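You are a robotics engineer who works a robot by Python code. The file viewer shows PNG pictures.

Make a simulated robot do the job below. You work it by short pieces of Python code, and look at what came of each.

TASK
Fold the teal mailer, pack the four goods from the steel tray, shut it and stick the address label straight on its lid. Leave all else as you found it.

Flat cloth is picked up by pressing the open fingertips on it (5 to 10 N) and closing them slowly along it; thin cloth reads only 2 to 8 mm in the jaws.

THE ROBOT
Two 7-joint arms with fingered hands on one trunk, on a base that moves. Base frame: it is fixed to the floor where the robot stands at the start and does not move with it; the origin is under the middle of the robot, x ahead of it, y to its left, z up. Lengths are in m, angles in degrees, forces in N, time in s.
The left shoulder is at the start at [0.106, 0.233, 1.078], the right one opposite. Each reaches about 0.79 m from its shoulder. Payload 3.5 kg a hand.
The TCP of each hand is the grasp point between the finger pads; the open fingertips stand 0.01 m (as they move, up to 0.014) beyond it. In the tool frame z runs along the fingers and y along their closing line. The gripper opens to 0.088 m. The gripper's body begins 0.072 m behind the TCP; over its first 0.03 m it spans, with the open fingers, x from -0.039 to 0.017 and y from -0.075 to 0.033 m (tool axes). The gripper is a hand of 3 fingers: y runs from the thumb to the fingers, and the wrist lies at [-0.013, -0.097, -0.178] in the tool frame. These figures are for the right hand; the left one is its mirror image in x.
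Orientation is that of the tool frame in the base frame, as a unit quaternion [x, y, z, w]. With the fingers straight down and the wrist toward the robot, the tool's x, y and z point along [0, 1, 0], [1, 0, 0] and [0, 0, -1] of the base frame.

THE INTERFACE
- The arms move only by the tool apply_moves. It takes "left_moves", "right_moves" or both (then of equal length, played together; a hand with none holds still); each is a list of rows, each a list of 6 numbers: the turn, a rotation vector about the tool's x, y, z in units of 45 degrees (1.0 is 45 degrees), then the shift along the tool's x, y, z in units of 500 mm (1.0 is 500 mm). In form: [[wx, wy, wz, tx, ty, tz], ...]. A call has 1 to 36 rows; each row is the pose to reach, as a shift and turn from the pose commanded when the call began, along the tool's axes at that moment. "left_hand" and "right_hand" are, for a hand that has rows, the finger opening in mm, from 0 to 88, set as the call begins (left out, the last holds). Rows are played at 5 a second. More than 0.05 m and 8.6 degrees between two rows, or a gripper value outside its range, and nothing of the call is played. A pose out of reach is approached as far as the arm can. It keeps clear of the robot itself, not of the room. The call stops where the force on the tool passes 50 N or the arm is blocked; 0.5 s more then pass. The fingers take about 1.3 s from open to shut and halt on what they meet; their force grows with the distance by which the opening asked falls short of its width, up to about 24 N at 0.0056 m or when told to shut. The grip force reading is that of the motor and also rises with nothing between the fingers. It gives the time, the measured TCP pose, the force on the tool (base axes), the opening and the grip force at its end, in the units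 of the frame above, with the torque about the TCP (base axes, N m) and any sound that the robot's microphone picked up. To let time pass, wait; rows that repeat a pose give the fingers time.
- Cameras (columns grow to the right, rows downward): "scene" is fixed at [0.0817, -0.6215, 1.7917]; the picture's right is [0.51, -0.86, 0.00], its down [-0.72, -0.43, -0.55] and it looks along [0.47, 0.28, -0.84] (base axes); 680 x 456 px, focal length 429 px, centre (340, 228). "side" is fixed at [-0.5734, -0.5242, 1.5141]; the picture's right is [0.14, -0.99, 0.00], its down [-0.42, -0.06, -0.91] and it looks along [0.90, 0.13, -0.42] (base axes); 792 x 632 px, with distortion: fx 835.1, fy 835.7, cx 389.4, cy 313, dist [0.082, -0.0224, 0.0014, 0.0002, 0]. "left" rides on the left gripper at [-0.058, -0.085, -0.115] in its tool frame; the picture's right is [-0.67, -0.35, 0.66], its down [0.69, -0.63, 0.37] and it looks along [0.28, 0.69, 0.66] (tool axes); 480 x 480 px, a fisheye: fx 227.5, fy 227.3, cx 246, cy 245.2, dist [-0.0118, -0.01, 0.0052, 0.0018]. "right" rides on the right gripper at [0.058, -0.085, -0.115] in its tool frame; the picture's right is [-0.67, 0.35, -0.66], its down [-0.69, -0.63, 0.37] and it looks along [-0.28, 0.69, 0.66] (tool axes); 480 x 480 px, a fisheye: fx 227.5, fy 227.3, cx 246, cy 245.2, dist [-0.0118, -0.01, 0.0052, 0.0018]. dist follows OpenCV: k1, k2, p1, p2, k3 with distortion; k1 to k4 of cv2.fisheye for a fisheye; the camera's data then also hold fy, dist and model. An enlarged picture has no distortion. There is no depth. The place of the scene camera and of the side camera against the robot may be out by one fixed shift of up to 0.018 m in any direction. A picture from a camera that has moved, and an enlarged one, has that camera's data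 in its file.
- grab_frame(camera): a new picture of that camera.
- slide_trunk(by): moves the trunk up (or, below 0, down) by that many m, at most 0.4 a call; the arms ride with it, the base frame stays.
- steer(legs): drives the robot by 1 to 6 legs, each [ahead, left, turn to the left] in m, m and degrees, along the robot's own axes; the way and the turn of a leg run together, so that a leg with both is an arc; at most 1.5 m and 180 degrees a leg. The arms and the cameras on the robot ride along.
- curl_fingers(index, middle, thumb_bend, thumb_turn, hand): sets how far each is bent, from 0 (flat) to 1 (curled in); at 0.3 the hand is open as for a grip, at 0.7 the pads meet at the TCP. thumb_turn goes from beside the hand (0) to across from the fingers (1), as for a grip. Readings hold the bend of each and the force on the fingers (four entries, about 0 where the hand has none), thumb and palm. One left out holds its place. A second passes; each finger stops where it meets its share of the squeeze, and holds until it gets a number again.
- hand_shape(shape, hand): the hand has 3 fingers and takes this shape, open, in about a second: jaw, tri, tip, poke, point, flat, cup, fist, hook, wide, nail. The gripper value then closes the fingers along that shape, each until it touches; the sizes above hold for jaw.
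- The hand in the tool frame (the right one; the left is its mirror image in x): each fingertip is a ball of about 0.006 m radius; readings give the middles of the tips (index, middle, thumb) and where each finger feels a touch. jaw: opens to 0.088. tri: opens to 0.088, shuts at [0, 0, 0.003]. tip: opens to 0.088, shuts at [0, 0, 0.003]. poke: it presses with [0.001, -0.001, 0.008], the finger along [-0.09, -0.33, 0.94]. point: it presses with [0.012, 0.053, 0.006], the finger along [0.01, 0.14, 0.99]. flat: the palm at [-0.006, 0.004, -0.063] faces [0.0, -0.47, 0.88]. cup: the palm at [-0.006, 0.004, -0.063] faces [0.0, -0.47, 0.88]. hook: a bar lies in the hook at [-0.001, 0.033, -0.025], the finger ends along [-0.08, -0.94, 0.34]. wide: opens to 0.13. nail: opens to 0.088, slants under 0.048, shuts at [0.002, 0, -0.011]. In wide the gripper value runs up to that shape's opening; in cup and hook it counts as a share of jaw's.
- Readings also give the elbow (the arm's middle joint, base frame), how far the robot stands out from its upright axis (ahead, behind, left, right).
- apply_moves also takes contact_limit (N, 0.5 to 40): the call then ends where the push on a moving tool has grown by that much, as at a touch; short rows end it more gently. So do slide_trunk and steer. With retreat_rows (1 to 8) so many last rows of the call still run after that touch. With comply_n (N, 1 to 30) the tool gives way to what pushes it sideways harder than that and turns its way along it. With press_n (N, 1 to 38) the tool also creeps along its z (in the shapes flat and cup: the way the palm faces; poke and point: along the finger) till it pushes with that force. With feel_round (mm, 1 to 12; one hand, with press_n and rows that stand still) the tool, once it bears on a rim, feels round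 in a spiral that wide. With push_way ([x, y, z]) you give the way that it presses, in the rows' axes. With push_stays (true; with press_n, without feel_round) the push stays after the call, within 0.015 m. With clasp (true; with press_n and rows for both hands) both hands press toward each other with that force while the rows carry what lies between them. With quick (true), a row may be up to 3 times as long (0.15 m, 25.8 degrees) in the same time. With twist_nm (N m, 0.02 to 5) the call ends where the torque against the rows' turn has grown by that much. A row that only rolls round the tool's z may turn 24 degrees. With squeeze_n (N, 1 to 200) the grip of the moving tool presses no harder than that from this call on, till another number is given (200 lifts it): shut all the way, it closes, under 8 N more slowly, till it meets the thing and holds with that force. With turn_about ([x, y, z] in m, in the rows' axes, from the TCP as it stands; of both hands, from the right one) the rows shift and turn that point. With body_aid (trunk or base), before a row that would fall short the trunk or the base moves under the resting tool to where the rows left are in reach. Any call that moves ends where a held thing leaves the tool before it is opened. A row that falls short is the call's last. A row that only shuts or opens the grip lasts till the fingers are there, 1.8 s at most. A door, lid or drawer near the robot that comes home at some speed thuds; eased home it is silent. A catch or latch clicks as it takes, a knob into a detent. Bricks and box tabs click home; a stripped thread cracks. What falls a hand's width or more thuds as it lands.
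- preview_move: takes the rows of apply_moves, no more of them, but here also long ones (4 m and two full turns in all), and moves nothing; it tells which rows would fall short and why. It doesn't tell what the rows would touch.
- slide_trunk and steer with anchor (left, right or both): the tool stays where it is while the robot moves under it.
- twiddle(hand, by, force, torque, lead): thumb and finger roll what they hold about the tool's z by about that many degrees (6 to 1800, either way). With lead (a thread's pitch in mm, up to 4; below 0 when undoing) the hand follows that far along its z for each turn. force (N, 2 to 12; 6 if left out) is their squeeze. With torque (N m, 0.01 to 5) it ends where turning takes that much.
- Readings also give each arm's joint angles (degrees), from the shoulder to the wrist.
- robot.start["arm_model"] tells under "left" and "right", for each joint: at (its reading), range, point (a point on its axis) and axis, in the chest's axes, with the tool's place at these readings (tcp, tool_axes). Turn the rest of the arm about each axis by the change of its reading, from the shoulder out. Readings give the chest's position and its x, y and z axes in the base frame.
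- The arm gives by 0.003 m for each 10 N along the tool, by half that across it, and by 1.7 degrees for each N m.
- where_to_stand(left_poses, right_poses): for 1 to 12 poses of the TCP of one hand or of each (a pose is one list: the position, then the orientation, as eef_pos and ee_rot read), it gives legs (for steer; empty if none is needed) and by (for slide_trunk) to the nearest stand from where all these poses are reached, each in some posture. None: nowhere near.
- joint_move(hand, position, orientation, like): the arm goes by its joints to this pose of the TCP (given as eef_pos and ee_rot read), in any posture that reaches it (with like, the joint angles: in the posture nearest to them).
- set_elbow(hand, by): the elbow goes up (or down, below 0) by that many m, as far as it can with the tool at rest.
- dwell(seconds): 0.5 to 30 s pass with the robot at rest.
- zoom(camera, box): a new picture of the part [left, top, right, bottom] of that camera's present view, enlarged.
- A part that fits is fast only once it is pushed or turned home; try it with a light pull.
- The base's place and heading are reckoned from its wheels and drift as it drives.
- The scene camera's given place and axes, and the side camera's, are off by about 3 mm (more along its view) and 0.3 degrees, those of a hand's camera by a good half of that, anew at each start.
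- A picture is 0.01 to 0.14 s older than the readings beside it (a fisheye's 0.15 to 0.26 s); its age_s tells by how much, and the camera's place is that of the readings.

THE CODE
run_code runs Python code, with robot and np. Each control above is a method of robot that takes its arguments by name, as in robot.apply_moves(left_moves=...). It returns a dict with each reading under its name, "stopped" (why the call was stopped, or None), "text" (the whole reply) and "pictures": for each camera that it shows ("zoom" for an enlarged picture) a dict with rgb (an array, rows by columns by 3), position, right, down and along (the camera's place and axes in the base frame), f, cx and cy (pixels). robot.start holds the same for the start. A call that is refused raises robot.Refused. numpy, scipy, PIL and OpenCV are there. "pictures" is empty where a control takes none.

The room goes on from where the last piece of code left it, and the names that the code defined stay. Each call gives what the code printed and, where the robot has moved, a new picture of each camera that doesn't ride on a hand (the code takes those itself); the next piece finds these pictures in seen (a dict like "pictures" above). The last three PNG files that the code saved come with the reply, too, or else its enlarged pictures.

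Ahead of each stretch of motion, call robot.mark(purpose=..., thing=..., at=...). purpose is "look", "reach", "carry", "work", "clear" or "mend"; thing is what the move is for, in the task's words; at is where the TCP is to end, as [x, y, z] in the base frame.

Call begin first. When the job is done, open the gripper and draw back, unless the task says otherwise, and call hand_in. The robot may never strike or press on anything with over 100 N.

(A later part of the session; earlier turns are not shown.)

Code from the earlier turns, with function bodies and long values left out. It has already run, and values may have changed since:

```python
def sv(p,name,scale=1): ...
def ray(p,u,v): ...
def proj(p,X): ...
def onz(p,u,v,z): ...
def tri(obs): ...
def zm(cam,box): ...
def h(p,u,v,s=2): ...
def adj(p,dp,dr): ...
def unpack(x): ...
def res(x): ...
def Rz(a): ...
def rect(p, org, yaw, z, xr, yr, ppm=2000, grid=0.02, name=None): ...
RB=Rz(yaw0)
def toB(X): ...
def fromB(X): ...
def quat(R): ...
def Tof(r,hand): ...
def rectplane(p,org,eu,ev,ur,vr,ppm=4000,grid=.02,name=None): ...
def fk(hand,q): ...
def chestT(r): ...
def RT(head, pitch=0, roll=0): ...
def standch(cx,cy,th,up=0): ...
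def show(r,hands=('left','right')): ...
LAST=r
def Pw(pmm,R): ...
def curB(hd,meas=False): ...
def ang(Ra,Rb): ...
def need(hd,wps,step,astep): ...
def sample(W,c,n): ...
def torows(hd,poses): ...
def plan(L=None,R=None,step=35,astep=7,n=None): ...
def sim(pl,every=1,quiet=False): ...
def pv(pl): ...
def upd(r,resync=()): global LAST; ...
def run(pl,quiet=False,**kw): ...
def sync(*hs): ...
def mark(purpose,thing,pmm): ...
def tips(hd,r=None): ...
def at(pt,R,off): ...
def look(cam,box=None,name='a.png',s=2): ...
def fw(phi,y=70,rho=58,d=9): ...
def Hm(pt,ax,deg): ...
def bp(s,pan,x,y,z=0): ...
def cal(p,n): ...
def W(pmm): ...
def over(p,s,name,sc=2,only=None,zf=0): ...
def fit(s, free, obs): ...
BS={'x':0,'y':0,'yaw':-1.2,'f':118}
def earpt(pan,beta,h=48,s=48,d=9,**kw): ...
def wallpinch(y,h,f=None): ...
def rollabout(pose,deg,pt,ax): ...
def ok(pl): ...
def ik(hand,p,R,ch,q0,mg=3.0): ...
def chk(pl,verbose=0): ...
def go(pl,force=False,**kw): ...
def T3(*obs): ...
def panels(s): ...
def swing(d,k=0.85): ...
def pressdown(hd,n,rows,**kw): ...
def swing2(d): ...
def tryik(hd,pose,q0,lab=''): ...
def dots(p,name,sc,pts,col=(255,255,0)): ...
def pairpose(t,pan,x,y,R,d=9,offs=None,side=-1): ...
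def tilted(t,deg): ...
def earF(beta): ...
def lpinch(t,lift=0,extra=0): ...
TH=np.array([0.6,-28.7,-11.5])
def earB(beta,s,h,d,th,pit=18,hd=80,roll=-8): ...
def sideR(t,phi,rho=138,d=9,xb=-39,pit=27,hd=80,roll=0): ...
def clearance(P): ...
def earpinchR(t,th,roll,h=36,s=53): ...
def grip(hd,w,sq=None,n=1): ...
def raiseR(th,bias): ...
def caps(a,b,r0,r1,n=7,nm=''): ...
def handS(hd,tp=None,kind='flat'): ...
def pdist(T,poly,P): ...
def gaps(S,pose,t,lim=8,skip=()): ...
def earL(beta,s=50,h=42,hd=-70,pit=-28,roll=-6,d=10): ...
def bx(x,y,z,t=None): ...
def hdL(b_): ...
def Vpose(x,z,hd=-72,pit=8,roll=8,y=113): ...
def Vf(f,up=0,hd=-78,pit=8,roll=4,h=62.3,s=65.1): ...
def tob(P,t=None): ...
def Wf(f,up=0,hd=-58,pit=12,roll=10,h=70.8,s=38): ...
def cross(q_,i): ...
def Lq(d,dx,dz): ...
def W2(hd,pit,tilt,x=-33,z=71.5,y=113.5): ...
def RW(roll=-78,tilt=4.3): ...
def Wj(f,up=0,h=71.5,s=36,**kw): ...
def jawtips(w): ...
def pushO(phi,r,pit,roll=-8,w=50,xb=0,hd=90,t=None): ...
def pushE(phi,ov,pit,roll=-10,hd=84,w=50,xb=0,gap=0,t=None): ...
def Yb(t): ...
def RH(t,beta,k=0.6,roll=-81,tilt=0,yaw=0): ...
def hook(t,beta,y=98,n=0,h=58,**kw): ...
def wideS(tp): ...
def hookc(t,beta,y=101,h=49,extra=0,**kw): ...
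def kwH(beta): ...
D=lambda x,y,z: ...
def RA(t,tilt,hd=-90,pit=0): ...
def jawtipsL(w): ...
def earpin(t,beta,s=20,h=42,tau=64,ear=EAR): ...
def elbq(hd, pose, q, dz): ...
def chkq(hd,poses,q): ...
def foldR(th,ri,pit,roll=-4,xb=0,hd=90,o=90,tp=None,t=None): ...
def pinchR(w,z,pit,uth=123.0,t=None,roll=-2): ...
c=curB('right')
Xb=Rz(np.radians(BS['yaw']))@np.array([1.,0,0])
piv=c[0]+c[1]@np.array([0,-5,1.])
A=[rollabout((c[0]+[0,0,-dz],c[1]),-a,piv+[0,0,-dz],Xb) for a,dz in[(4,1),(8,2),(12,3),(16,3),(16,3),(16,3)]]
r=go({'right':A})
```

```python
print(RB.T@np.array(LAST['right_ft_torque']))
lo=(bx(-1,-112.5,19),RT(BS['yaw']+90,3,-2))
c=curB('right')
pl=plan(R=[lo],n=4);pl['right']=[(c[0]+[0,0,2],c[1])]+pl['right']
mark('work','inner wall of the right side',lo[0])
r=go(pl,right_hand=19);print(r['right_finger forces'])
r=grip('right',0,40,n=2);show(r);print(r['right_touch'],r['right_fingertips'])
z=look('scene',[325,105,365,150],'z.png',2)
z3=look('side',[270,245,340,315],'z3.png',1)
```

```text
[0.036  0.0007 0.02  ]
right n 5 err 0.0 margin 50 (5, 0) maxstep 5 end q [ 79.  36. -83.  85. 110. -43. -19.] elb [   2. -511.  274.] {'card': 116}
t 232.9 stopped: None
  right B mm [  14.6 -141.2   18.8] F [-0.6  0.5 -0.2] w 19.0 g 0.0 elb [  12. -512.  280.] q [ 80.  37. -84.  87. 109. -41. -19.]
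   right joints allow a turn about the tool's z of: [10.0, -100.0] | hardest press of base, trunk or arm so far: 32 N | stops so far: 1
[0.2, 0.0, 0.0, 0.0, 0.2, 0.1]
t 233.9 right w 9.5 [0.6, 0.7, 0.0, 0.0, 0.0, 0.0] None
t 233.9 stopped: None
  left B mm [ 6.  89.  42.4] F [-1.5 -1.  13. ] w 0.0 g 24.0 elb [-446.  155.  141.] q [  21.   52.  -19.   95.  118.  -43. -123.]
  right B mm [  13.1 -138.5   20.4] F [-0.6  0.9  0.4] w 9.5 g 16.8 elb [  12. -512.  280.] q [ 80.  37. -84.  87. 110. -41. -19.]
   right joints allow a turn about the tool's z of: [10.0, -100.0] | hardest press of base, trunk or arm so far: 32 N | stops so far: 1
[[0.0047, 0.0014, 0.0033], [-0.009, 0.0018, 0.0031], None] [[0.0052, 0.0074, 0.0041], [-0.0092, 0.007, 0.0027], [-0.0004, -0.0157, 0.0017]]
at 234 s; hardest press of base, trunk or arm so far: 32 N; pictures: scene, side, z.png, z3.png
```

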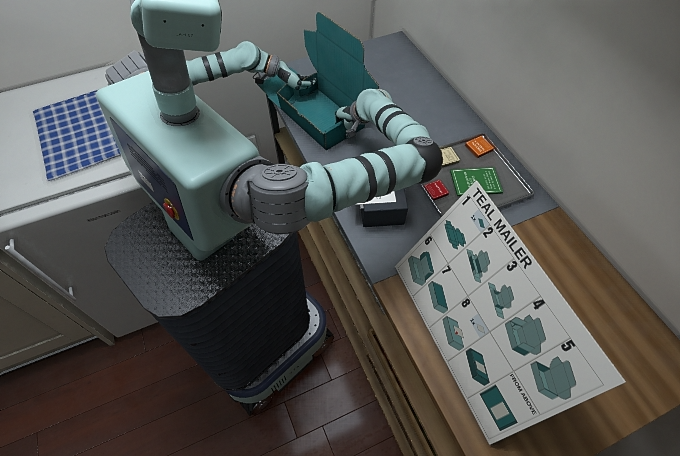

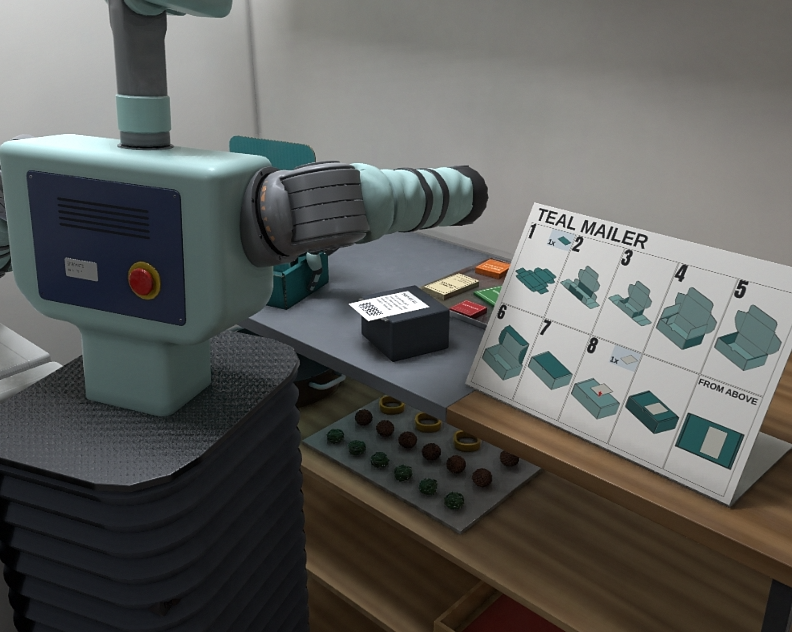

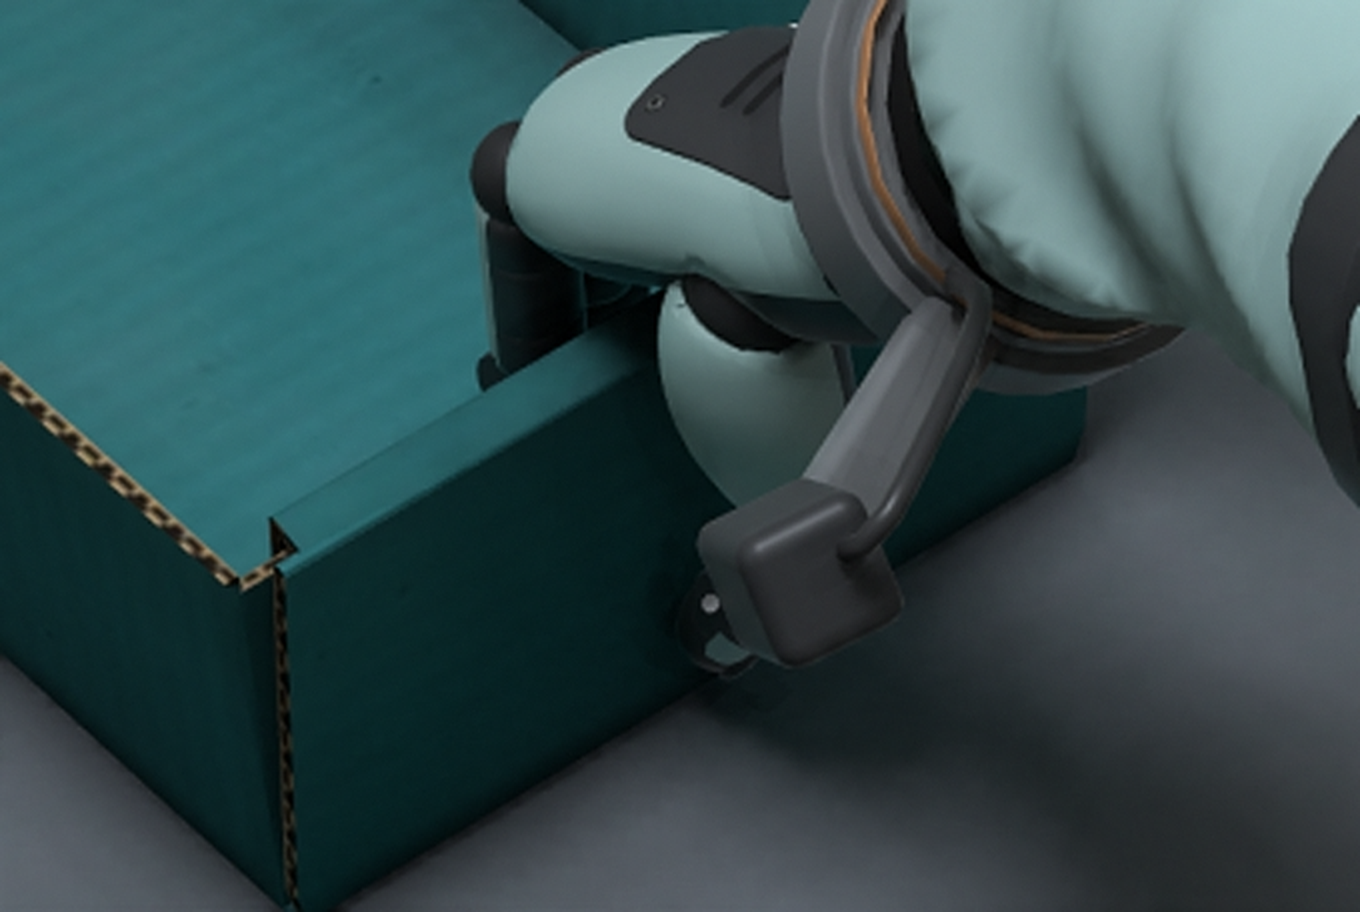

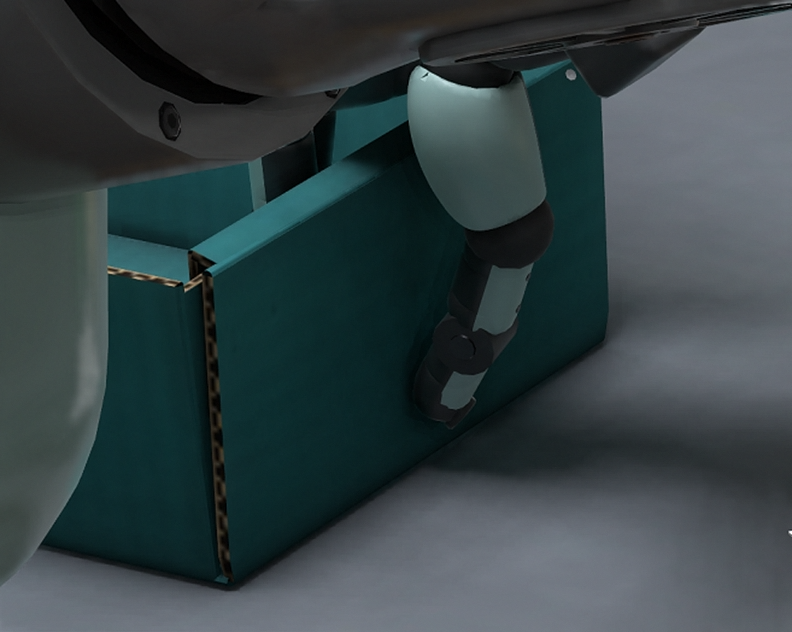

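```python
r=robot.dwell(seconds=0.7);upd(r);show(r);print(r['right_finger forces'],r['right_touch'],r['right_fingertips'],[k for k in r if 'ound' in k])
print([tob(x).round(1) for x in tips('right')])
z3=look('side',[278,262,303,287],'z3.png',1)
z=look('scene',[328,122,346,140],'z.png',1.5)
z2=look('right',[160,155,220,215],'z2.png',1.5)
```

```text
t 234.8 stopped: None
  left B mm [ 6.2 88.9 42.5] F [-0.8  0.3 12.4] w 0.0 g 24.7 elb [-446.  155.  141.] q [  21.   52.  -19.   95.  118.  -43. -123.]
  right B mm [  14.  -141.1   19.2] F [-1.2 -1.4 -0.7] w 5.9 g 24.2 elb [   9. -515.  279.] q [ 80.  37. -84.  87. 110. -41. -19.]
   hardest press of base, trunk or arm so far: 32 N | stops so far: 1
[13.0, 5.9, 0.0, 0.0, 20.2, 0.0] [[0.0038, 0.0018, 0.0015], [-0.008, 0.0016, 0.0024], [-0.0001, -0.0076, 0.0024]] [[0.0048, 0.0058, 0.0034], [-0.0083, 0.0064, 0.002], [0.0002, -0.011, 0.0003]] []
[array([  -6.2, -108.7,   16. ]), array([   6.9, -108.2,   17.8]), array([  -1.6, -125.7,   18.3])]
at 235 s; hardest press of base, trunk or arm so far: 32 N; pictures: scene, side, z3.png, z.png, z2.png
```

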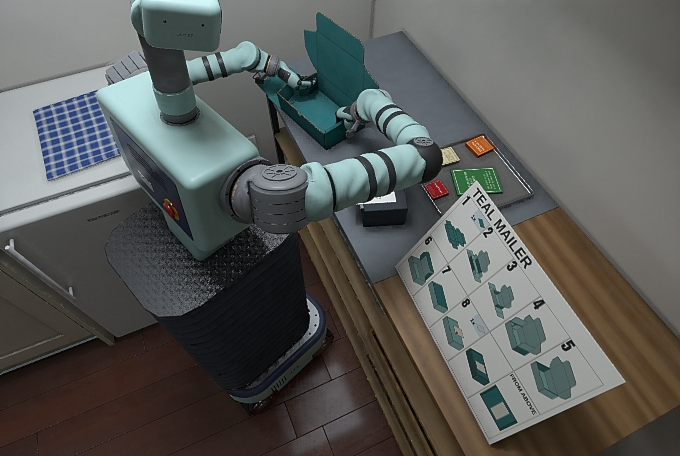

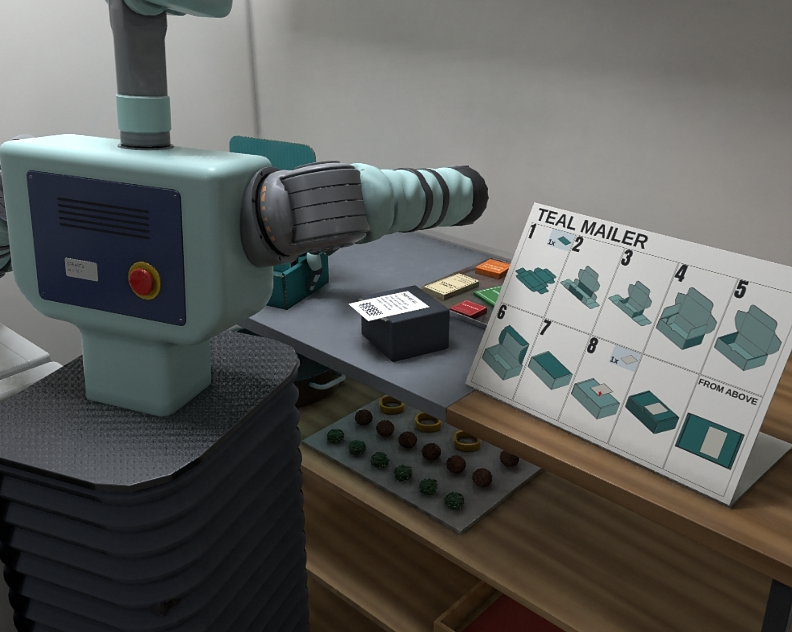

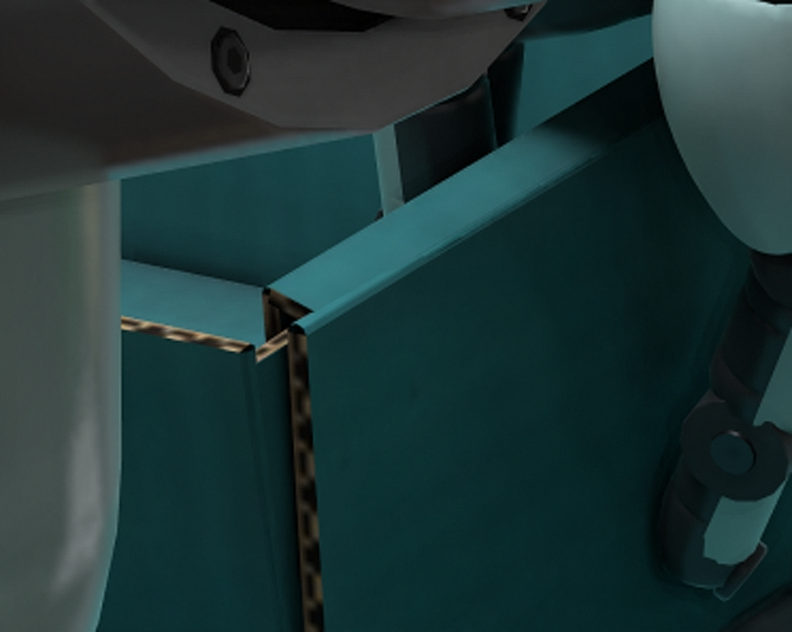

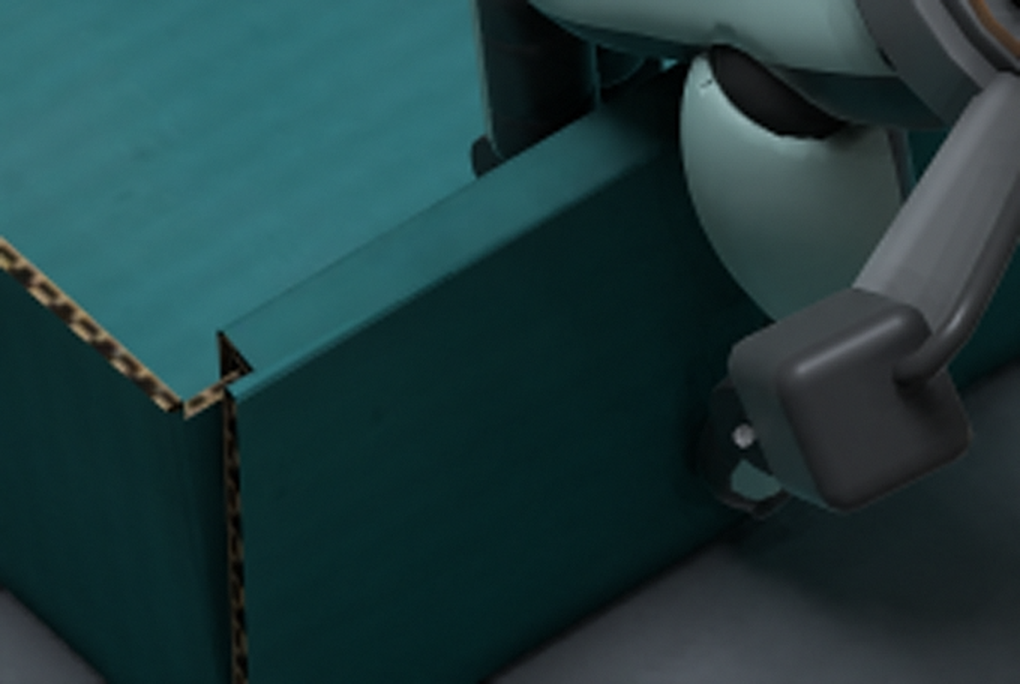

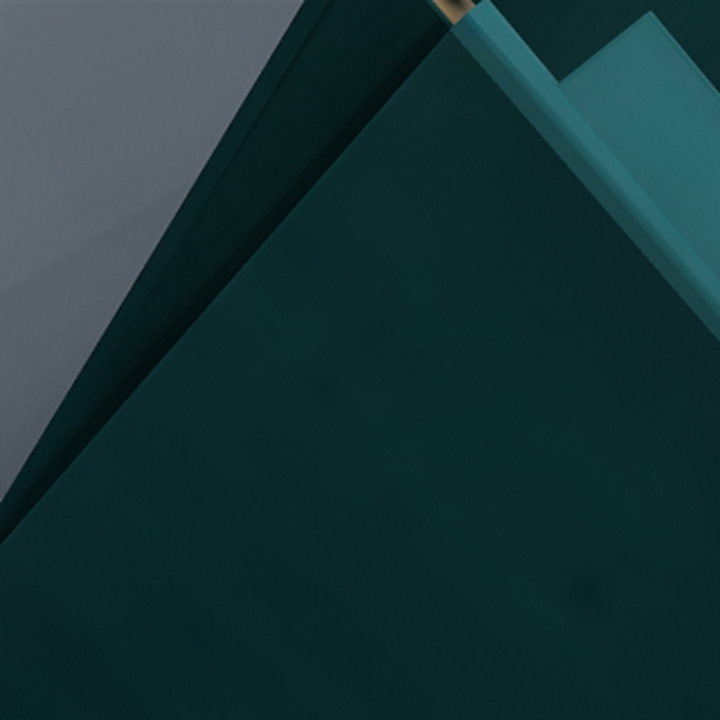

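```python
print([k for k in LAST.keys()])
qr=look('right',None,'r.png');BS.update(oR=90,sR=76,iR=104);over(qr,BS,'r.png',2)
```

```text
['stopped', 'text', 'time', 'left_eef_pos', 'left_ee_rot', 'left_force', 'left_mean force', 'left_ft_torque', 'left_gripper_width', 'left_grip_force', 'left_shape', 'left_bend', 'left_finger forces', 'left_fingertips', 'left_touch', 'left_joint angles', 'left_elbow', 'right_eef_pos', 'right_ee_rot', 'right_force', 'right_mean force', 'right_ft_torque', 'right_gripper_width', 'right_grip_force', 'right_shape', 'right_bend', 'right_finger forces', 'right_fingertips', 'right_touch', 'right_joint angles', 'right_elbow', 'trunk travel left (down, up)', 'robot x, y, heading', 'stands out', 'chest position', 'chest axes', 'hardest press of base, trunk or arm so far', 'stops so far', 'pictures']
at 235 s; hardest press of base, trunk or arm so far: 32 N; pictures: r.png
```

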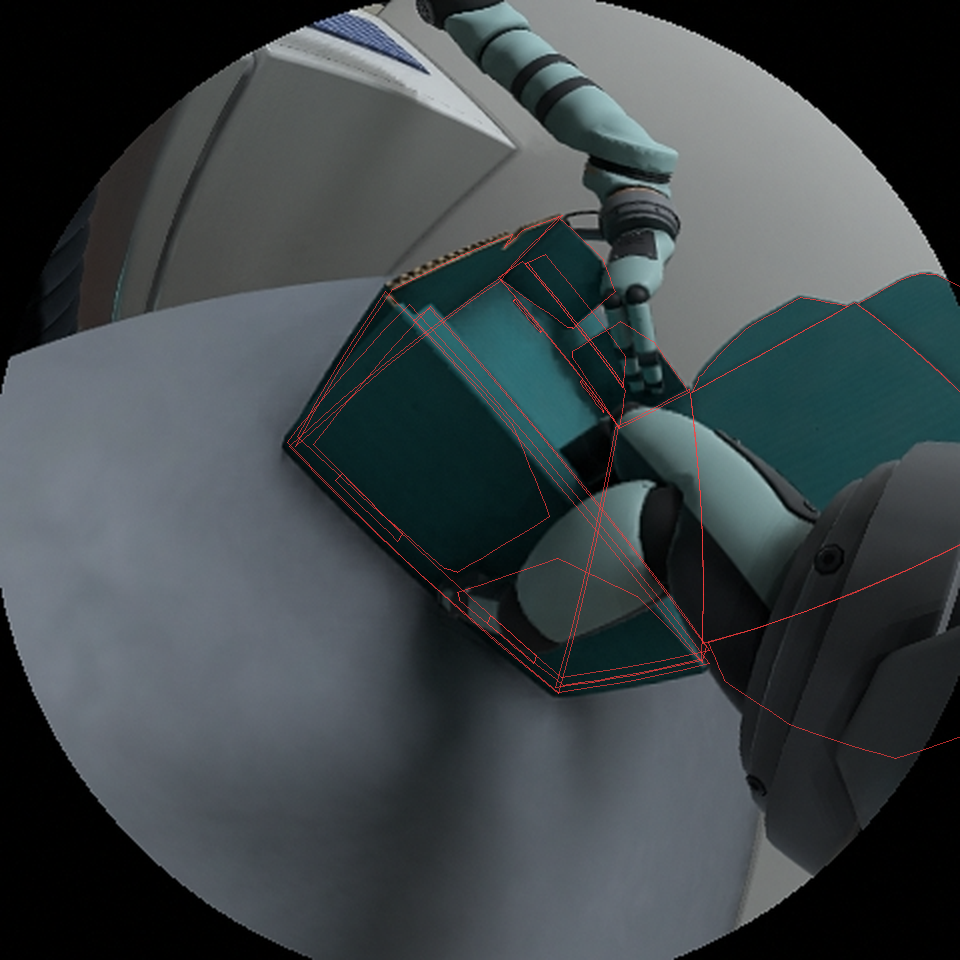

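```python
t2=dict(BS)
fit(t2,['x','y','yaw','oR','f','sR'],[(qr,2,'oR',-76,-115.5,-3,283,446),(qr,2,'oR',75.5,-115.5,-3,556,696),(qr,2,'oR',-76,-186.5,-3,396,309),(qr,2,'oR',75.5,-186.5,-3,704,671),(qr,2,'f',-144.5,-113,-1.5,388,288),(qr,2,'f',-144.5,113,-1.5,561,216),(qr,2,'b',142.5,113,0,692,391),(qr,2,'sR',-72.5,-193,-3,431,305)])
print([tob(x,t2).round(1) for x in tips('right')], tob(bp(t2,'sR',0,-193,-3),t2))
BS.update(t2);BS['iR']=180-BS['sR']
```

```text
{'x': -14.8, 'y': -29.8, 'yaw': 14.9, 'oR': 89.1, 'f': 83.2, 'sR': 92.2} res [0.4 0.9 1.2 1.9 1.  1.3 1.5 0.2]
[array([  -5.6, -109. ,   16. ]), array([   7.5, -108.4,   17.8]), array([  -0.9, -126. ,   18.3])] [  -0.     -110.0829   73.8434]
at 235 s; hardest press of base, trunk or arm so far: 32 N; pictures: none, as the robot has not moved
```

```python
z3=cal(zm('side',[278,262,303,287]),'side');z=cal(zm('scene',[328,122,346,140]),'scene')
for nm,p,sc,a,b in(('side',z3,1,(305,331),(265,290)),('scene',z,1.5,(233,402),(219,332))):
    for s in(60,75,90):
        u=dict(BS,sR=s,iR=180-s)
        P=[bp(u,'oR',-76,-186.5,-3),bp(u,'iR',-72.5,-193,-3),bp(u,'sR',-72.5,-193,-3)]
        uv=(proj(p,W(np.array(P)))+.5)*sc-.5;print(nm,s,(uv[1]-uv[0]).round(),(uv[2]-uv[0]).round(),'seen',np.array(b)-a)
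z2=look('right',[170,125,240,195],'z2.png',2);over(z2,BS,'z2.png',2,only=['oR','sR','iR','f','efR'],zf=-3)
```

```text
side 60 [-46. -50.] [-30. -57.] seen [-40 -41]
side 75 [-50. -39.] [-37. -47.] seen [-40 -41]
side 90 [-51. -26.] [-41. -35.] seen [-40 -41]
scene 60 [-23. -75.] [-11. -73.] seen [-14 -70]
scene 75 [-26. -69.] [-16. -69.] seen [-14 -70]
scene 90 [-27. -59.] [-19. -61.] seen [-14 -70]
at 235 s; hardest press of base, trunk or arm so far: 32 N; pictures: z2.png
```

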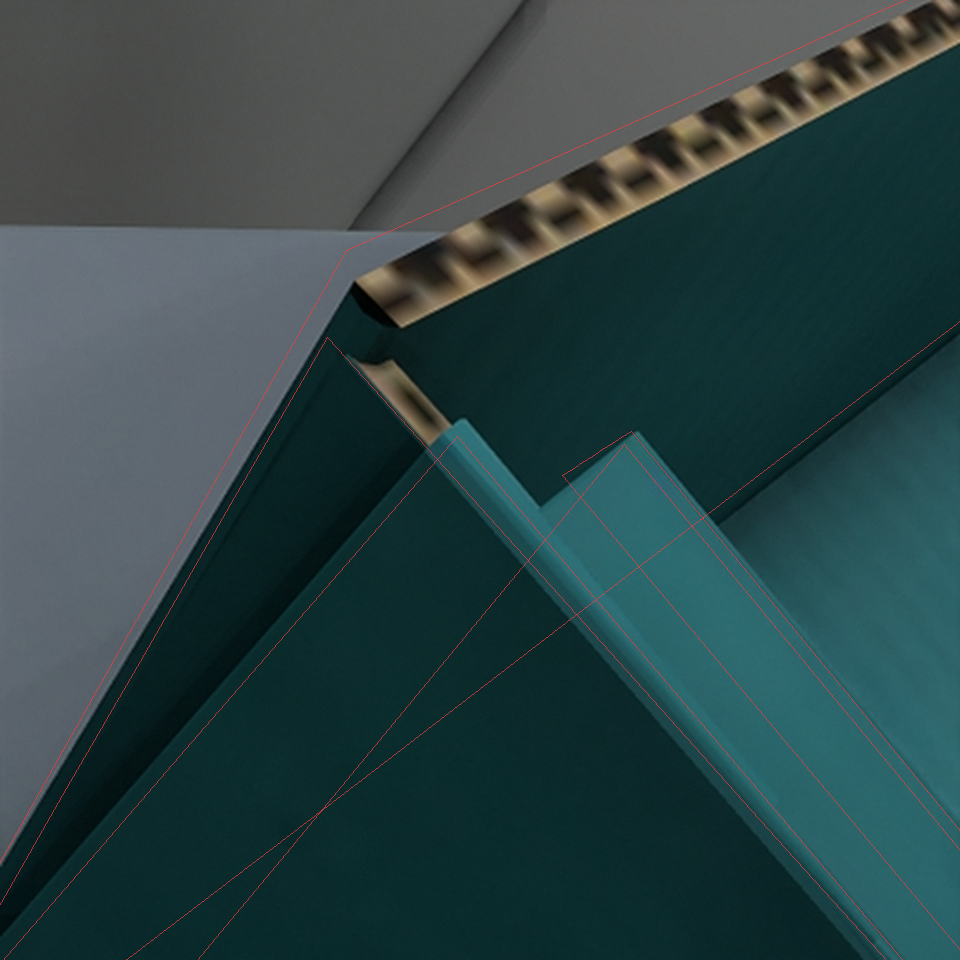

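```python
Rp=RT(BS['yaw']+90,0,0);c=curB('right')
top=(bx(-1,-130.5,87),Rp)
pl=plan(R=[(bx(-1,-115,70),Rp),(bx(-1,-119,91),Rp),(bx(-1,-129,91),Rp),top],step=24);pl['right']=[(c[0]+D(0,-1,1),c[1])]+pl['right']
mark('work','top of the right side wall',top[0]-[0,0,4])
r=go(pl,right_hand=26);print([tob(x).round(1) for x in tips('right')],r['right_finger forces'])
z=look('scene',[325,105,365,150],'z.png',2)
ql=look('right',None,'r.png')
```

```text
right n 5 err 0.0 margin 46 (5, 4) maxstep 3 end q [ 87.  42. -83.  91. 118. -50. -14.] elb [   8. -523.  327.] {'card': 117}
  ! right off by 3.2 mm 0.3 deg
t 236.3 stopped: None
  right B mm [  15.6 -157.7   85.3] F [-0.1 -0.1  0.5] w 26.1 g 0.1 elb [  15. -527.  322.] q [ 87.  42. -83.  92. 117. -50. -12.]
   right joints allow a turn about the tool's z of: [20.0, -100.0] | hardest press of base, trunk or arm so far: 32 N | stops so far: 1
[array([  -8.6, -112.7,   82.3]), array([   5.5, -112.1,   83.3]), array([  -3.7, -150.7,   82.7])] [0.0, 0.0, 0.0, 0.1, 0.0, 0.0]
at 236 s; hardest press of base, trunk or arm so far: 32 N; pictures: scene, side, z.png, r.png
```

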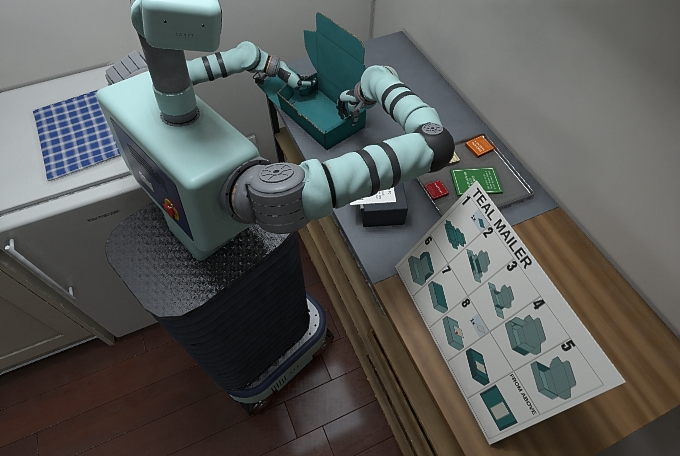

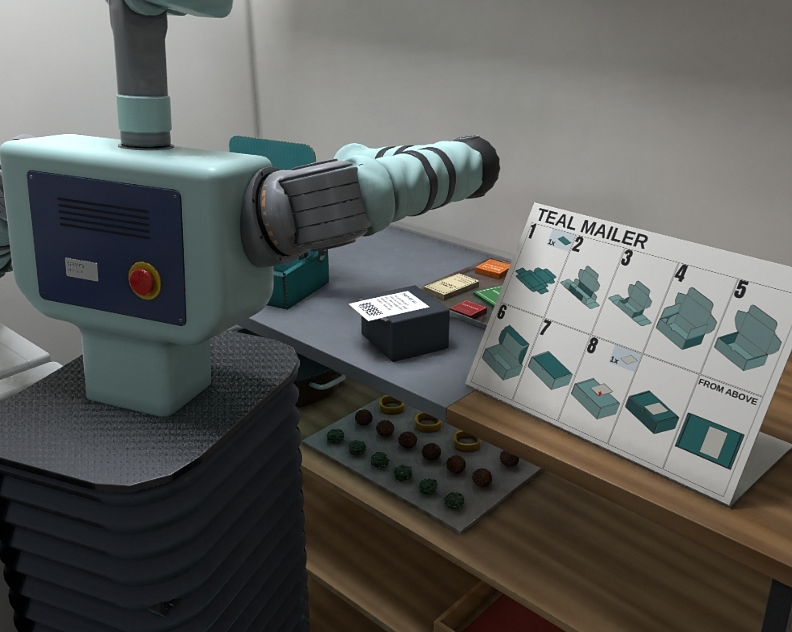

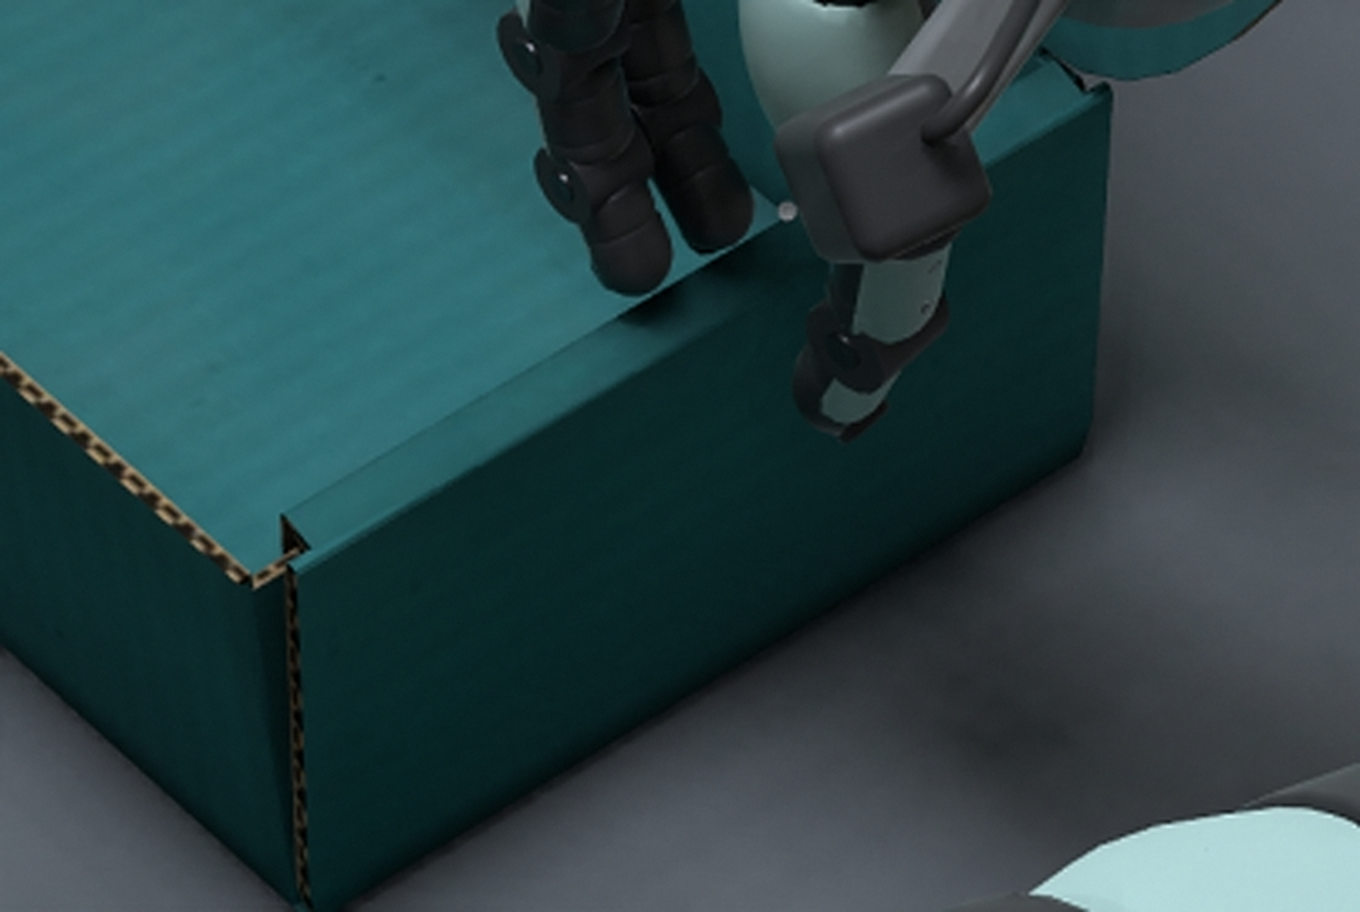

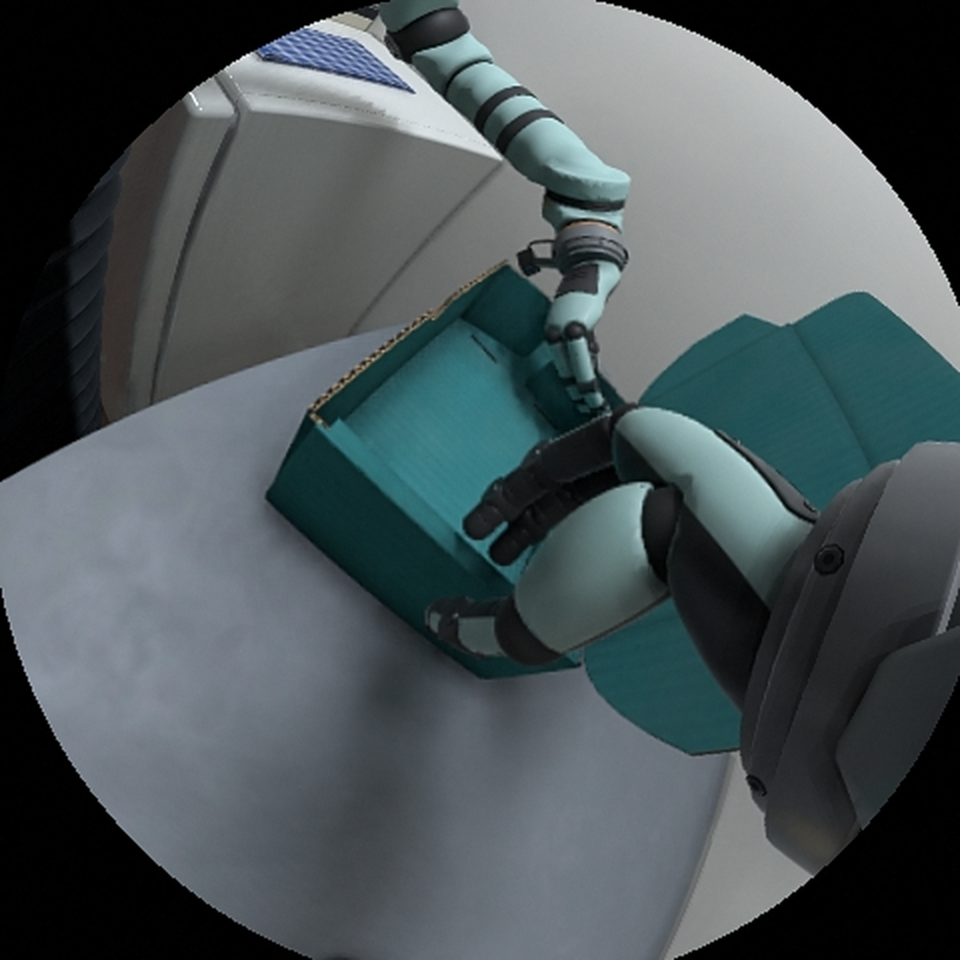

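```python
c=curB('right')
r=run({'right':[(c[0]+D(0,-4,-1),c[1])]*7},press_n=20);show(r,('left',));print(r['right_finger forces'],r['right_touch'],r['right_fingertips'],r['right_mean force'])
print([tob(x).round(1) for x in tips('right')])
z=look('scene',[325,105,365,150],'z.png',2)
z3=look('side',[278,262,303,287],'z3.png',1)
```

```text
t 238.2 stopped: None
  right B mm [  16.8 -159.8   80.7] F [-0.4  0.4 21.5] w 25.6 g 0.0 elb [  11. -532.  321.] q [ 86.  42. -82.  92. 116. -49. -14.]
   right joints allow a turn about the tool's z of: [20.0, -100.0] | heard: click, click | hardest press of base, trunk or arm so far: 32 N | stops so far: 1
t 238.2 stopped: None
  left B mm [ 6.  88.4 42.4] F [ 1.  -0.8 12.8] w 0.0 g 23.8 elb [-447.  155.  138.] q [  21.   51.  -19.   95.  118.  -43. -123.]
   right joints allow a turn about the tool's z of: [20.0, -100.0] | heard: click, click | hardest press of base, trunk or arm so far: 32 N | stops so far: 1
[16.4, 5.1, 0.0, 0.1, 0.0, 0.1] [[0.0055, 0.0195, 0.009], [-0.0069, 0.0165, 0.0088], None] [[0.0057, 0.0194, 0.0036], [-0.009, 0.0174, 0.0029], [-0.0002, -0.0206, 0.0027]] [1.03, 1.04, 18.92]
[array([  -8.6, -114.2,   77.5]), array([   6.1, -116.2,   78.2]), array([  -2.7, -154.2,   77.5])]
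at 238 s; hardest press of base, trunk or arm so far: 32 N; pictures: scene, side, z.png, z3.png
```

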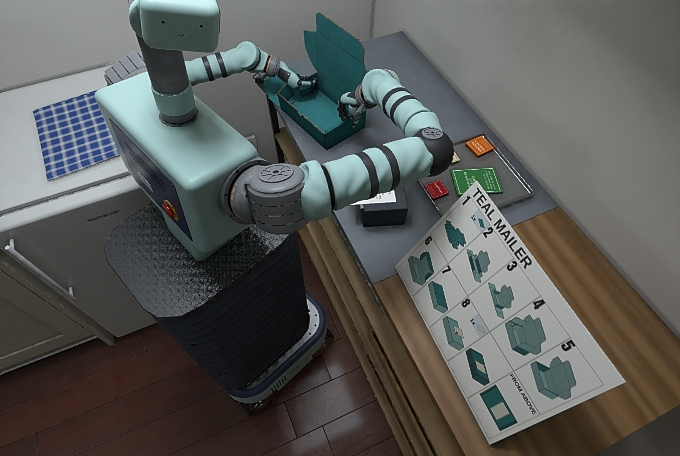

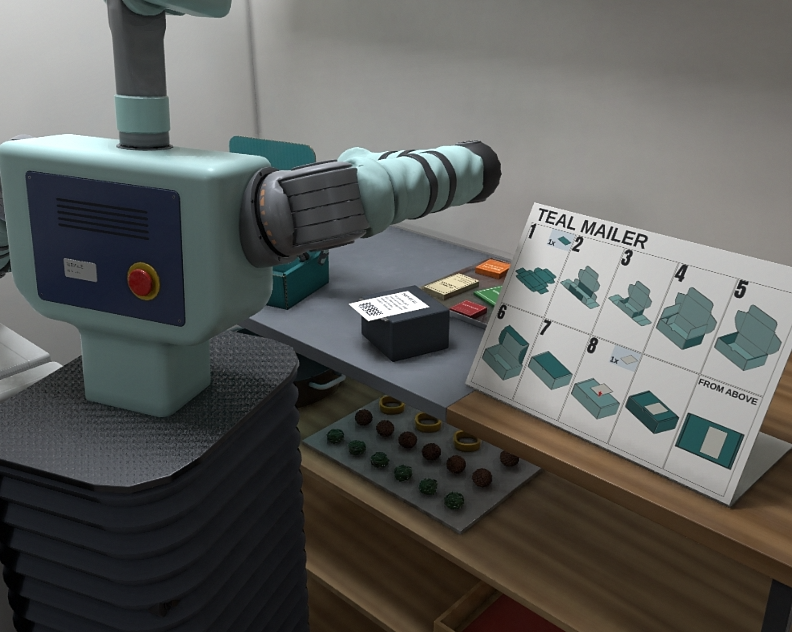

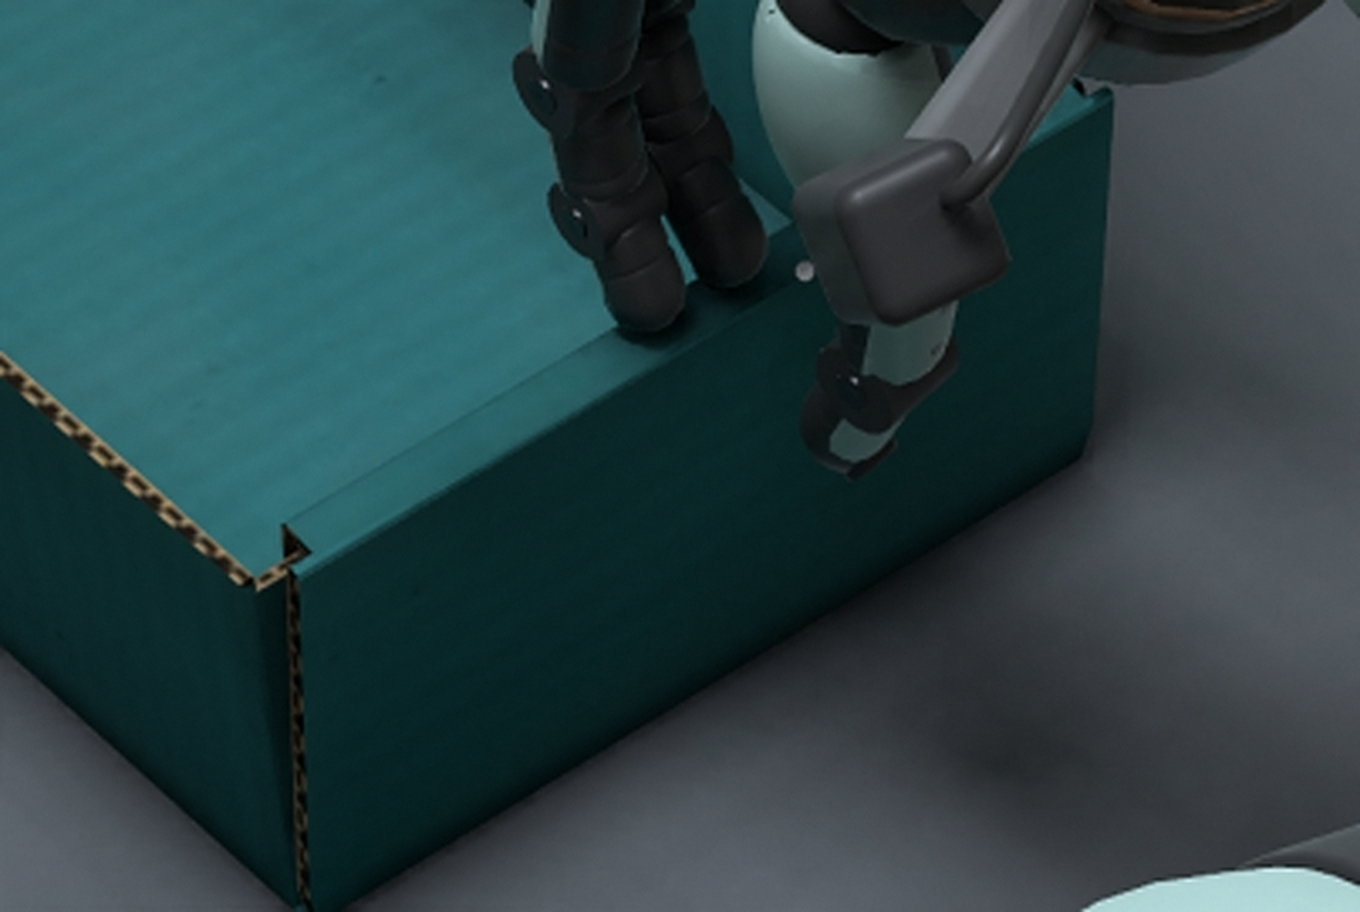

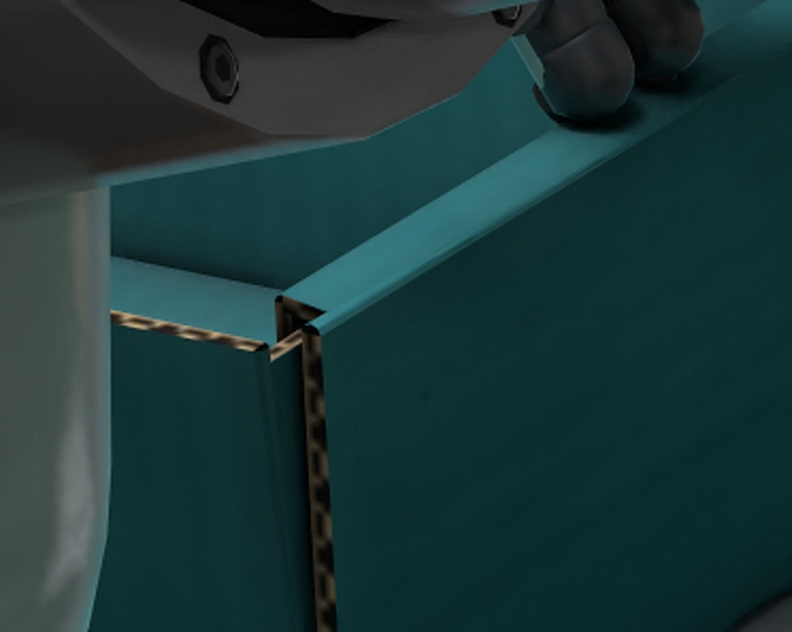

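```python
BS.update(x=-12.5,y=-30,yaw=15.5,oR=90,sR=90,iR=90,f=84,b=88,efR=90,ebR=90)
TPL=jawtipsL(50);S50L=handS('left',TPL,'jaw');THL=TH*[-1,1,1]
def sideL(t,phi,rho=138,d=9,xb=-42,pit=20,hd=-80,roll=0):
    u=dict(t,oL=phi);return at(bp(u,'oL',xb,115.5+rho,-d),RT(u['yaw']+hd,pit,roll),THL)
def pushEL(t,phi,ov,pit,roll=10,hd=-84,xb=0,gap=0):
    u=dict(t,oL=phi);R=RT(u['yaw']+hd,pit,roll)
    return at(bp(u,'iL',xb,260,-3)+R@np.array([0,-(9+gap),ov]),R,TPL[:2].mean(0))
def foldL(t,th,ri,pit,roll=4,xb=0,hd=-90,o=90):
    u=dict(t,oL=o,sL=th/2,iL=th/2);return pairpose(u,'iL',xb,193+ri,RT(u['yaw']+hd,pit,roll),9,TPL[:2])
ch=chestT(LAST)
for x,y,yaw in[(-38,-50,15.5),(-38,-90,15.5)]:
    t=dict(BS,x=x,y=y,yaw=yaw);q=[45,50,-25,75,125,-85,-50];print(x,y,yaw)
    for lab,po in[('hook',sideL(t,0,roll=8)),('up45',sideL(t,45,roll=8)),('up80',sideL(t,80,roll=8,hd=-85)),('edge',pushEL(t,36,15,12)),('f0',foldL(t,0,52,20,roll=6)),('f60',foldL(t,60,45,21,roll=2)),('f100',foldL(t,100,42,20,roll=2)),('pinch',(bx(0,112,25,t),RT(yaw-90,3,2))),('top',(bx(0,131,82,t),RT(yaw-90,0,0)))]:
        q=tryik('left',po,q,lab)
```

```text
-38 -50 15.5
hook err 0 0 [ 21.  61. -18.  76. 147. -86. -73.] elb [-468.  179.  181.] wr [-207.  288.  127.] d 498 {}
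up45 err 0 0 [ 22.  71. -15.  93. 149. -80. -59.] elb [-480.  199.  228.] wr [-198.  254.  227.] d 447 {}
up80 err 0 0 [ 30.  71. -19. 103. 145. -77. -49.] elb [-455.  202.  238.] wr [-170.  190.  269.] d 410 {}
edge err 0 0 [ 33.  68. -21.  71. 150. -97. -66.] elb [-437.  199.  231.] wr [-179.  325.  219.] d 513 {}
f0 err 0 0 [ 39.  64. -21.  84. 153. -97. -51.] elb [-409.  193.  225.] wr [-128.  242.  258.] d 475 {}
f60 err 0 0 [ 40.  58. -25.  85. 149. -94. -48.] elb [-389.  181.  207.] wr [-104.  203.  231.] d 471 {}
f100 err 0 0 [ 39.  56. -27.  85. 145. -92. -50.] elb [-387.  174.  192.] wr [-101.  192.  204.] d 473 {}
pinch err 0 0 [ 42.  56. -33.  87. 128. -91. -44.] elb [-377.  173.  196.] wr [-90. 162. 198.] d 466 {}
top err 0 0 [ 47.  61. -33.  89. 135. -99. -36.] elb [-372.  186.  232.] wr [-87. 173. 260.] d 461 {}
-38 -90 15.5
hook err 0 0 [ 19.  64. -23.  86. 145. -75. -73.] elb [-480.  183.  189.] wr [-207.  248.  127.] d 469 {}
up45 err 0 0 [ 22.  73. -19. 101. 145. -71. -58.] elb [-485.  201.  236.] wr [-198.  214.  227.] d 417 {}
up80 err 0 0 [ 32.  72. -24. 110. 140. -68. -47.] elb [-451.  204.  244.] wr [-170.  150.  269.] d 384 {}
edge err 0 0 [ 30.  71. -23.  82. 147. -87. -65.] elb [-454.  202.  237.] wr [-179.  285.  219.] d 481 {}
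f0 err 0 0 [ 39.  65. -26.  92. 149. -87. -50.] elb [-414.  196.  230.] wr [-128.  202.  258.] d 448 {}
f60 err 0 0 [ 41.  60. -30.  93. 145. -85. -47.] elb [-390.  183.  211.] wr [-104.  163.  231.] d 448 {}
f100 err 0 0 [ 40.  57. -32.  92. 141. -83. -49.] elb [-387.  176.  196.] wr [-101.  152.  204.] d 451 {}
pinch err 0 0 [ 44.  57. -39.  93. 125. -83. -41.] elb [-372.  175.  203.] wr [-90. 122. 198.] d 445 {}
top err 0 0 [ 50.  62. -39.  95. 132. -91. -34.] elb [-368.  188.  241.] wr [-87. 133. 260.] d 439 {}
at 238 s; hardest press of base, trunk or arm so far: 32 N; pictures: none, as the robot has not moved
```

```python
sync('right');c=curB('right')
Rp=RT(BS['yaw']+82,0,0)
pin=(bx(-8,-30,13),Rp)
pl=plan(R=[(c[0]+[0,0,24],c[1]),(bx(-5,-60,104),Rp),(bx(-8,-32,72),Rp),(pin[0]+[0,0,12],Rp)],step=30)
S44=handS('right',jawtips(44),'jaw')
for p_ in pl['right']+[pin]:
    g=gaps(S44,p_,BS,12)
    if g: print(tob(p_[0]).round(),g)
mark('reach','floor of the mailer',pin[0])
r=go(pl,right_hand=44);sync('right')
c=curB('right')
r=pressdown('right',13,[((pin[0]+[0,0,2]),Rp)]*5);print(r['right_finger forces'],r['right_mean force'],[tob(x).round(1) for x in tips('right')])
ps=look('scene',[270,20,420,170],'s.png',2);over(ps,BS,'s.png',2)
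```

```text
[ -8. -30.  25.] {'base:index': 12, 'base:middle': 12}
[ -8. -30.  13.] {'base:index': 0, 'base:middle': 0, 'base:thumb': 1, 'table:index': 3, 'table:middle': 3, 'table:thumb': 4}
right n 7 err 0.0 margin 44 (2, 6) maxstep 6 end q [ 88.  21. -89.  74. 106. -41.  -1.] elb [ -14. -428.  291.] {'card': 125}
  ! right off by 10.6 mm 0.9 deg
t 240.0 stopped: None
  right B mm [-11.8 -62.2  14.5] F [ 0.1 -0.7  0. ] w 44.5 g 0.0 elb [ -11. -428.  286.] q [ 87.  21. -89.  75. 104. -41.   1.]
   right joints allow a turn about the tool's z of: [10.0, -50.0] | hardest press of base, trunk or arm so far: 32 N | stops so far: 1
t 241.5 stopped: None
  right B mm [-12.7 -61.1  12.8] F [-0.5  0.2 14.3] w 44.7 g 0.0 elb [ -10. -426.  285.] q [ 86.  21. -89.  74. 102. -40.   0.]
   right joints allow a turn about the tool's z of: [0.0, -50.0] | hardest press of base, trunk or arm so far: 32 N | stops so far: 1
[0.1, 3.9, 0.1, 0.0, 10.0, 0.0] [0.14, -0.82, 12.8] [array([-10.5,  -1.8,  11. ]), array([ 4.5, -3.9,  9.7]), array([-12.7, -58.6,   8.9])]
at 242 s; hardest press of base, trunk or arm so far: 32 N; pictures: scene, side, s.png
```

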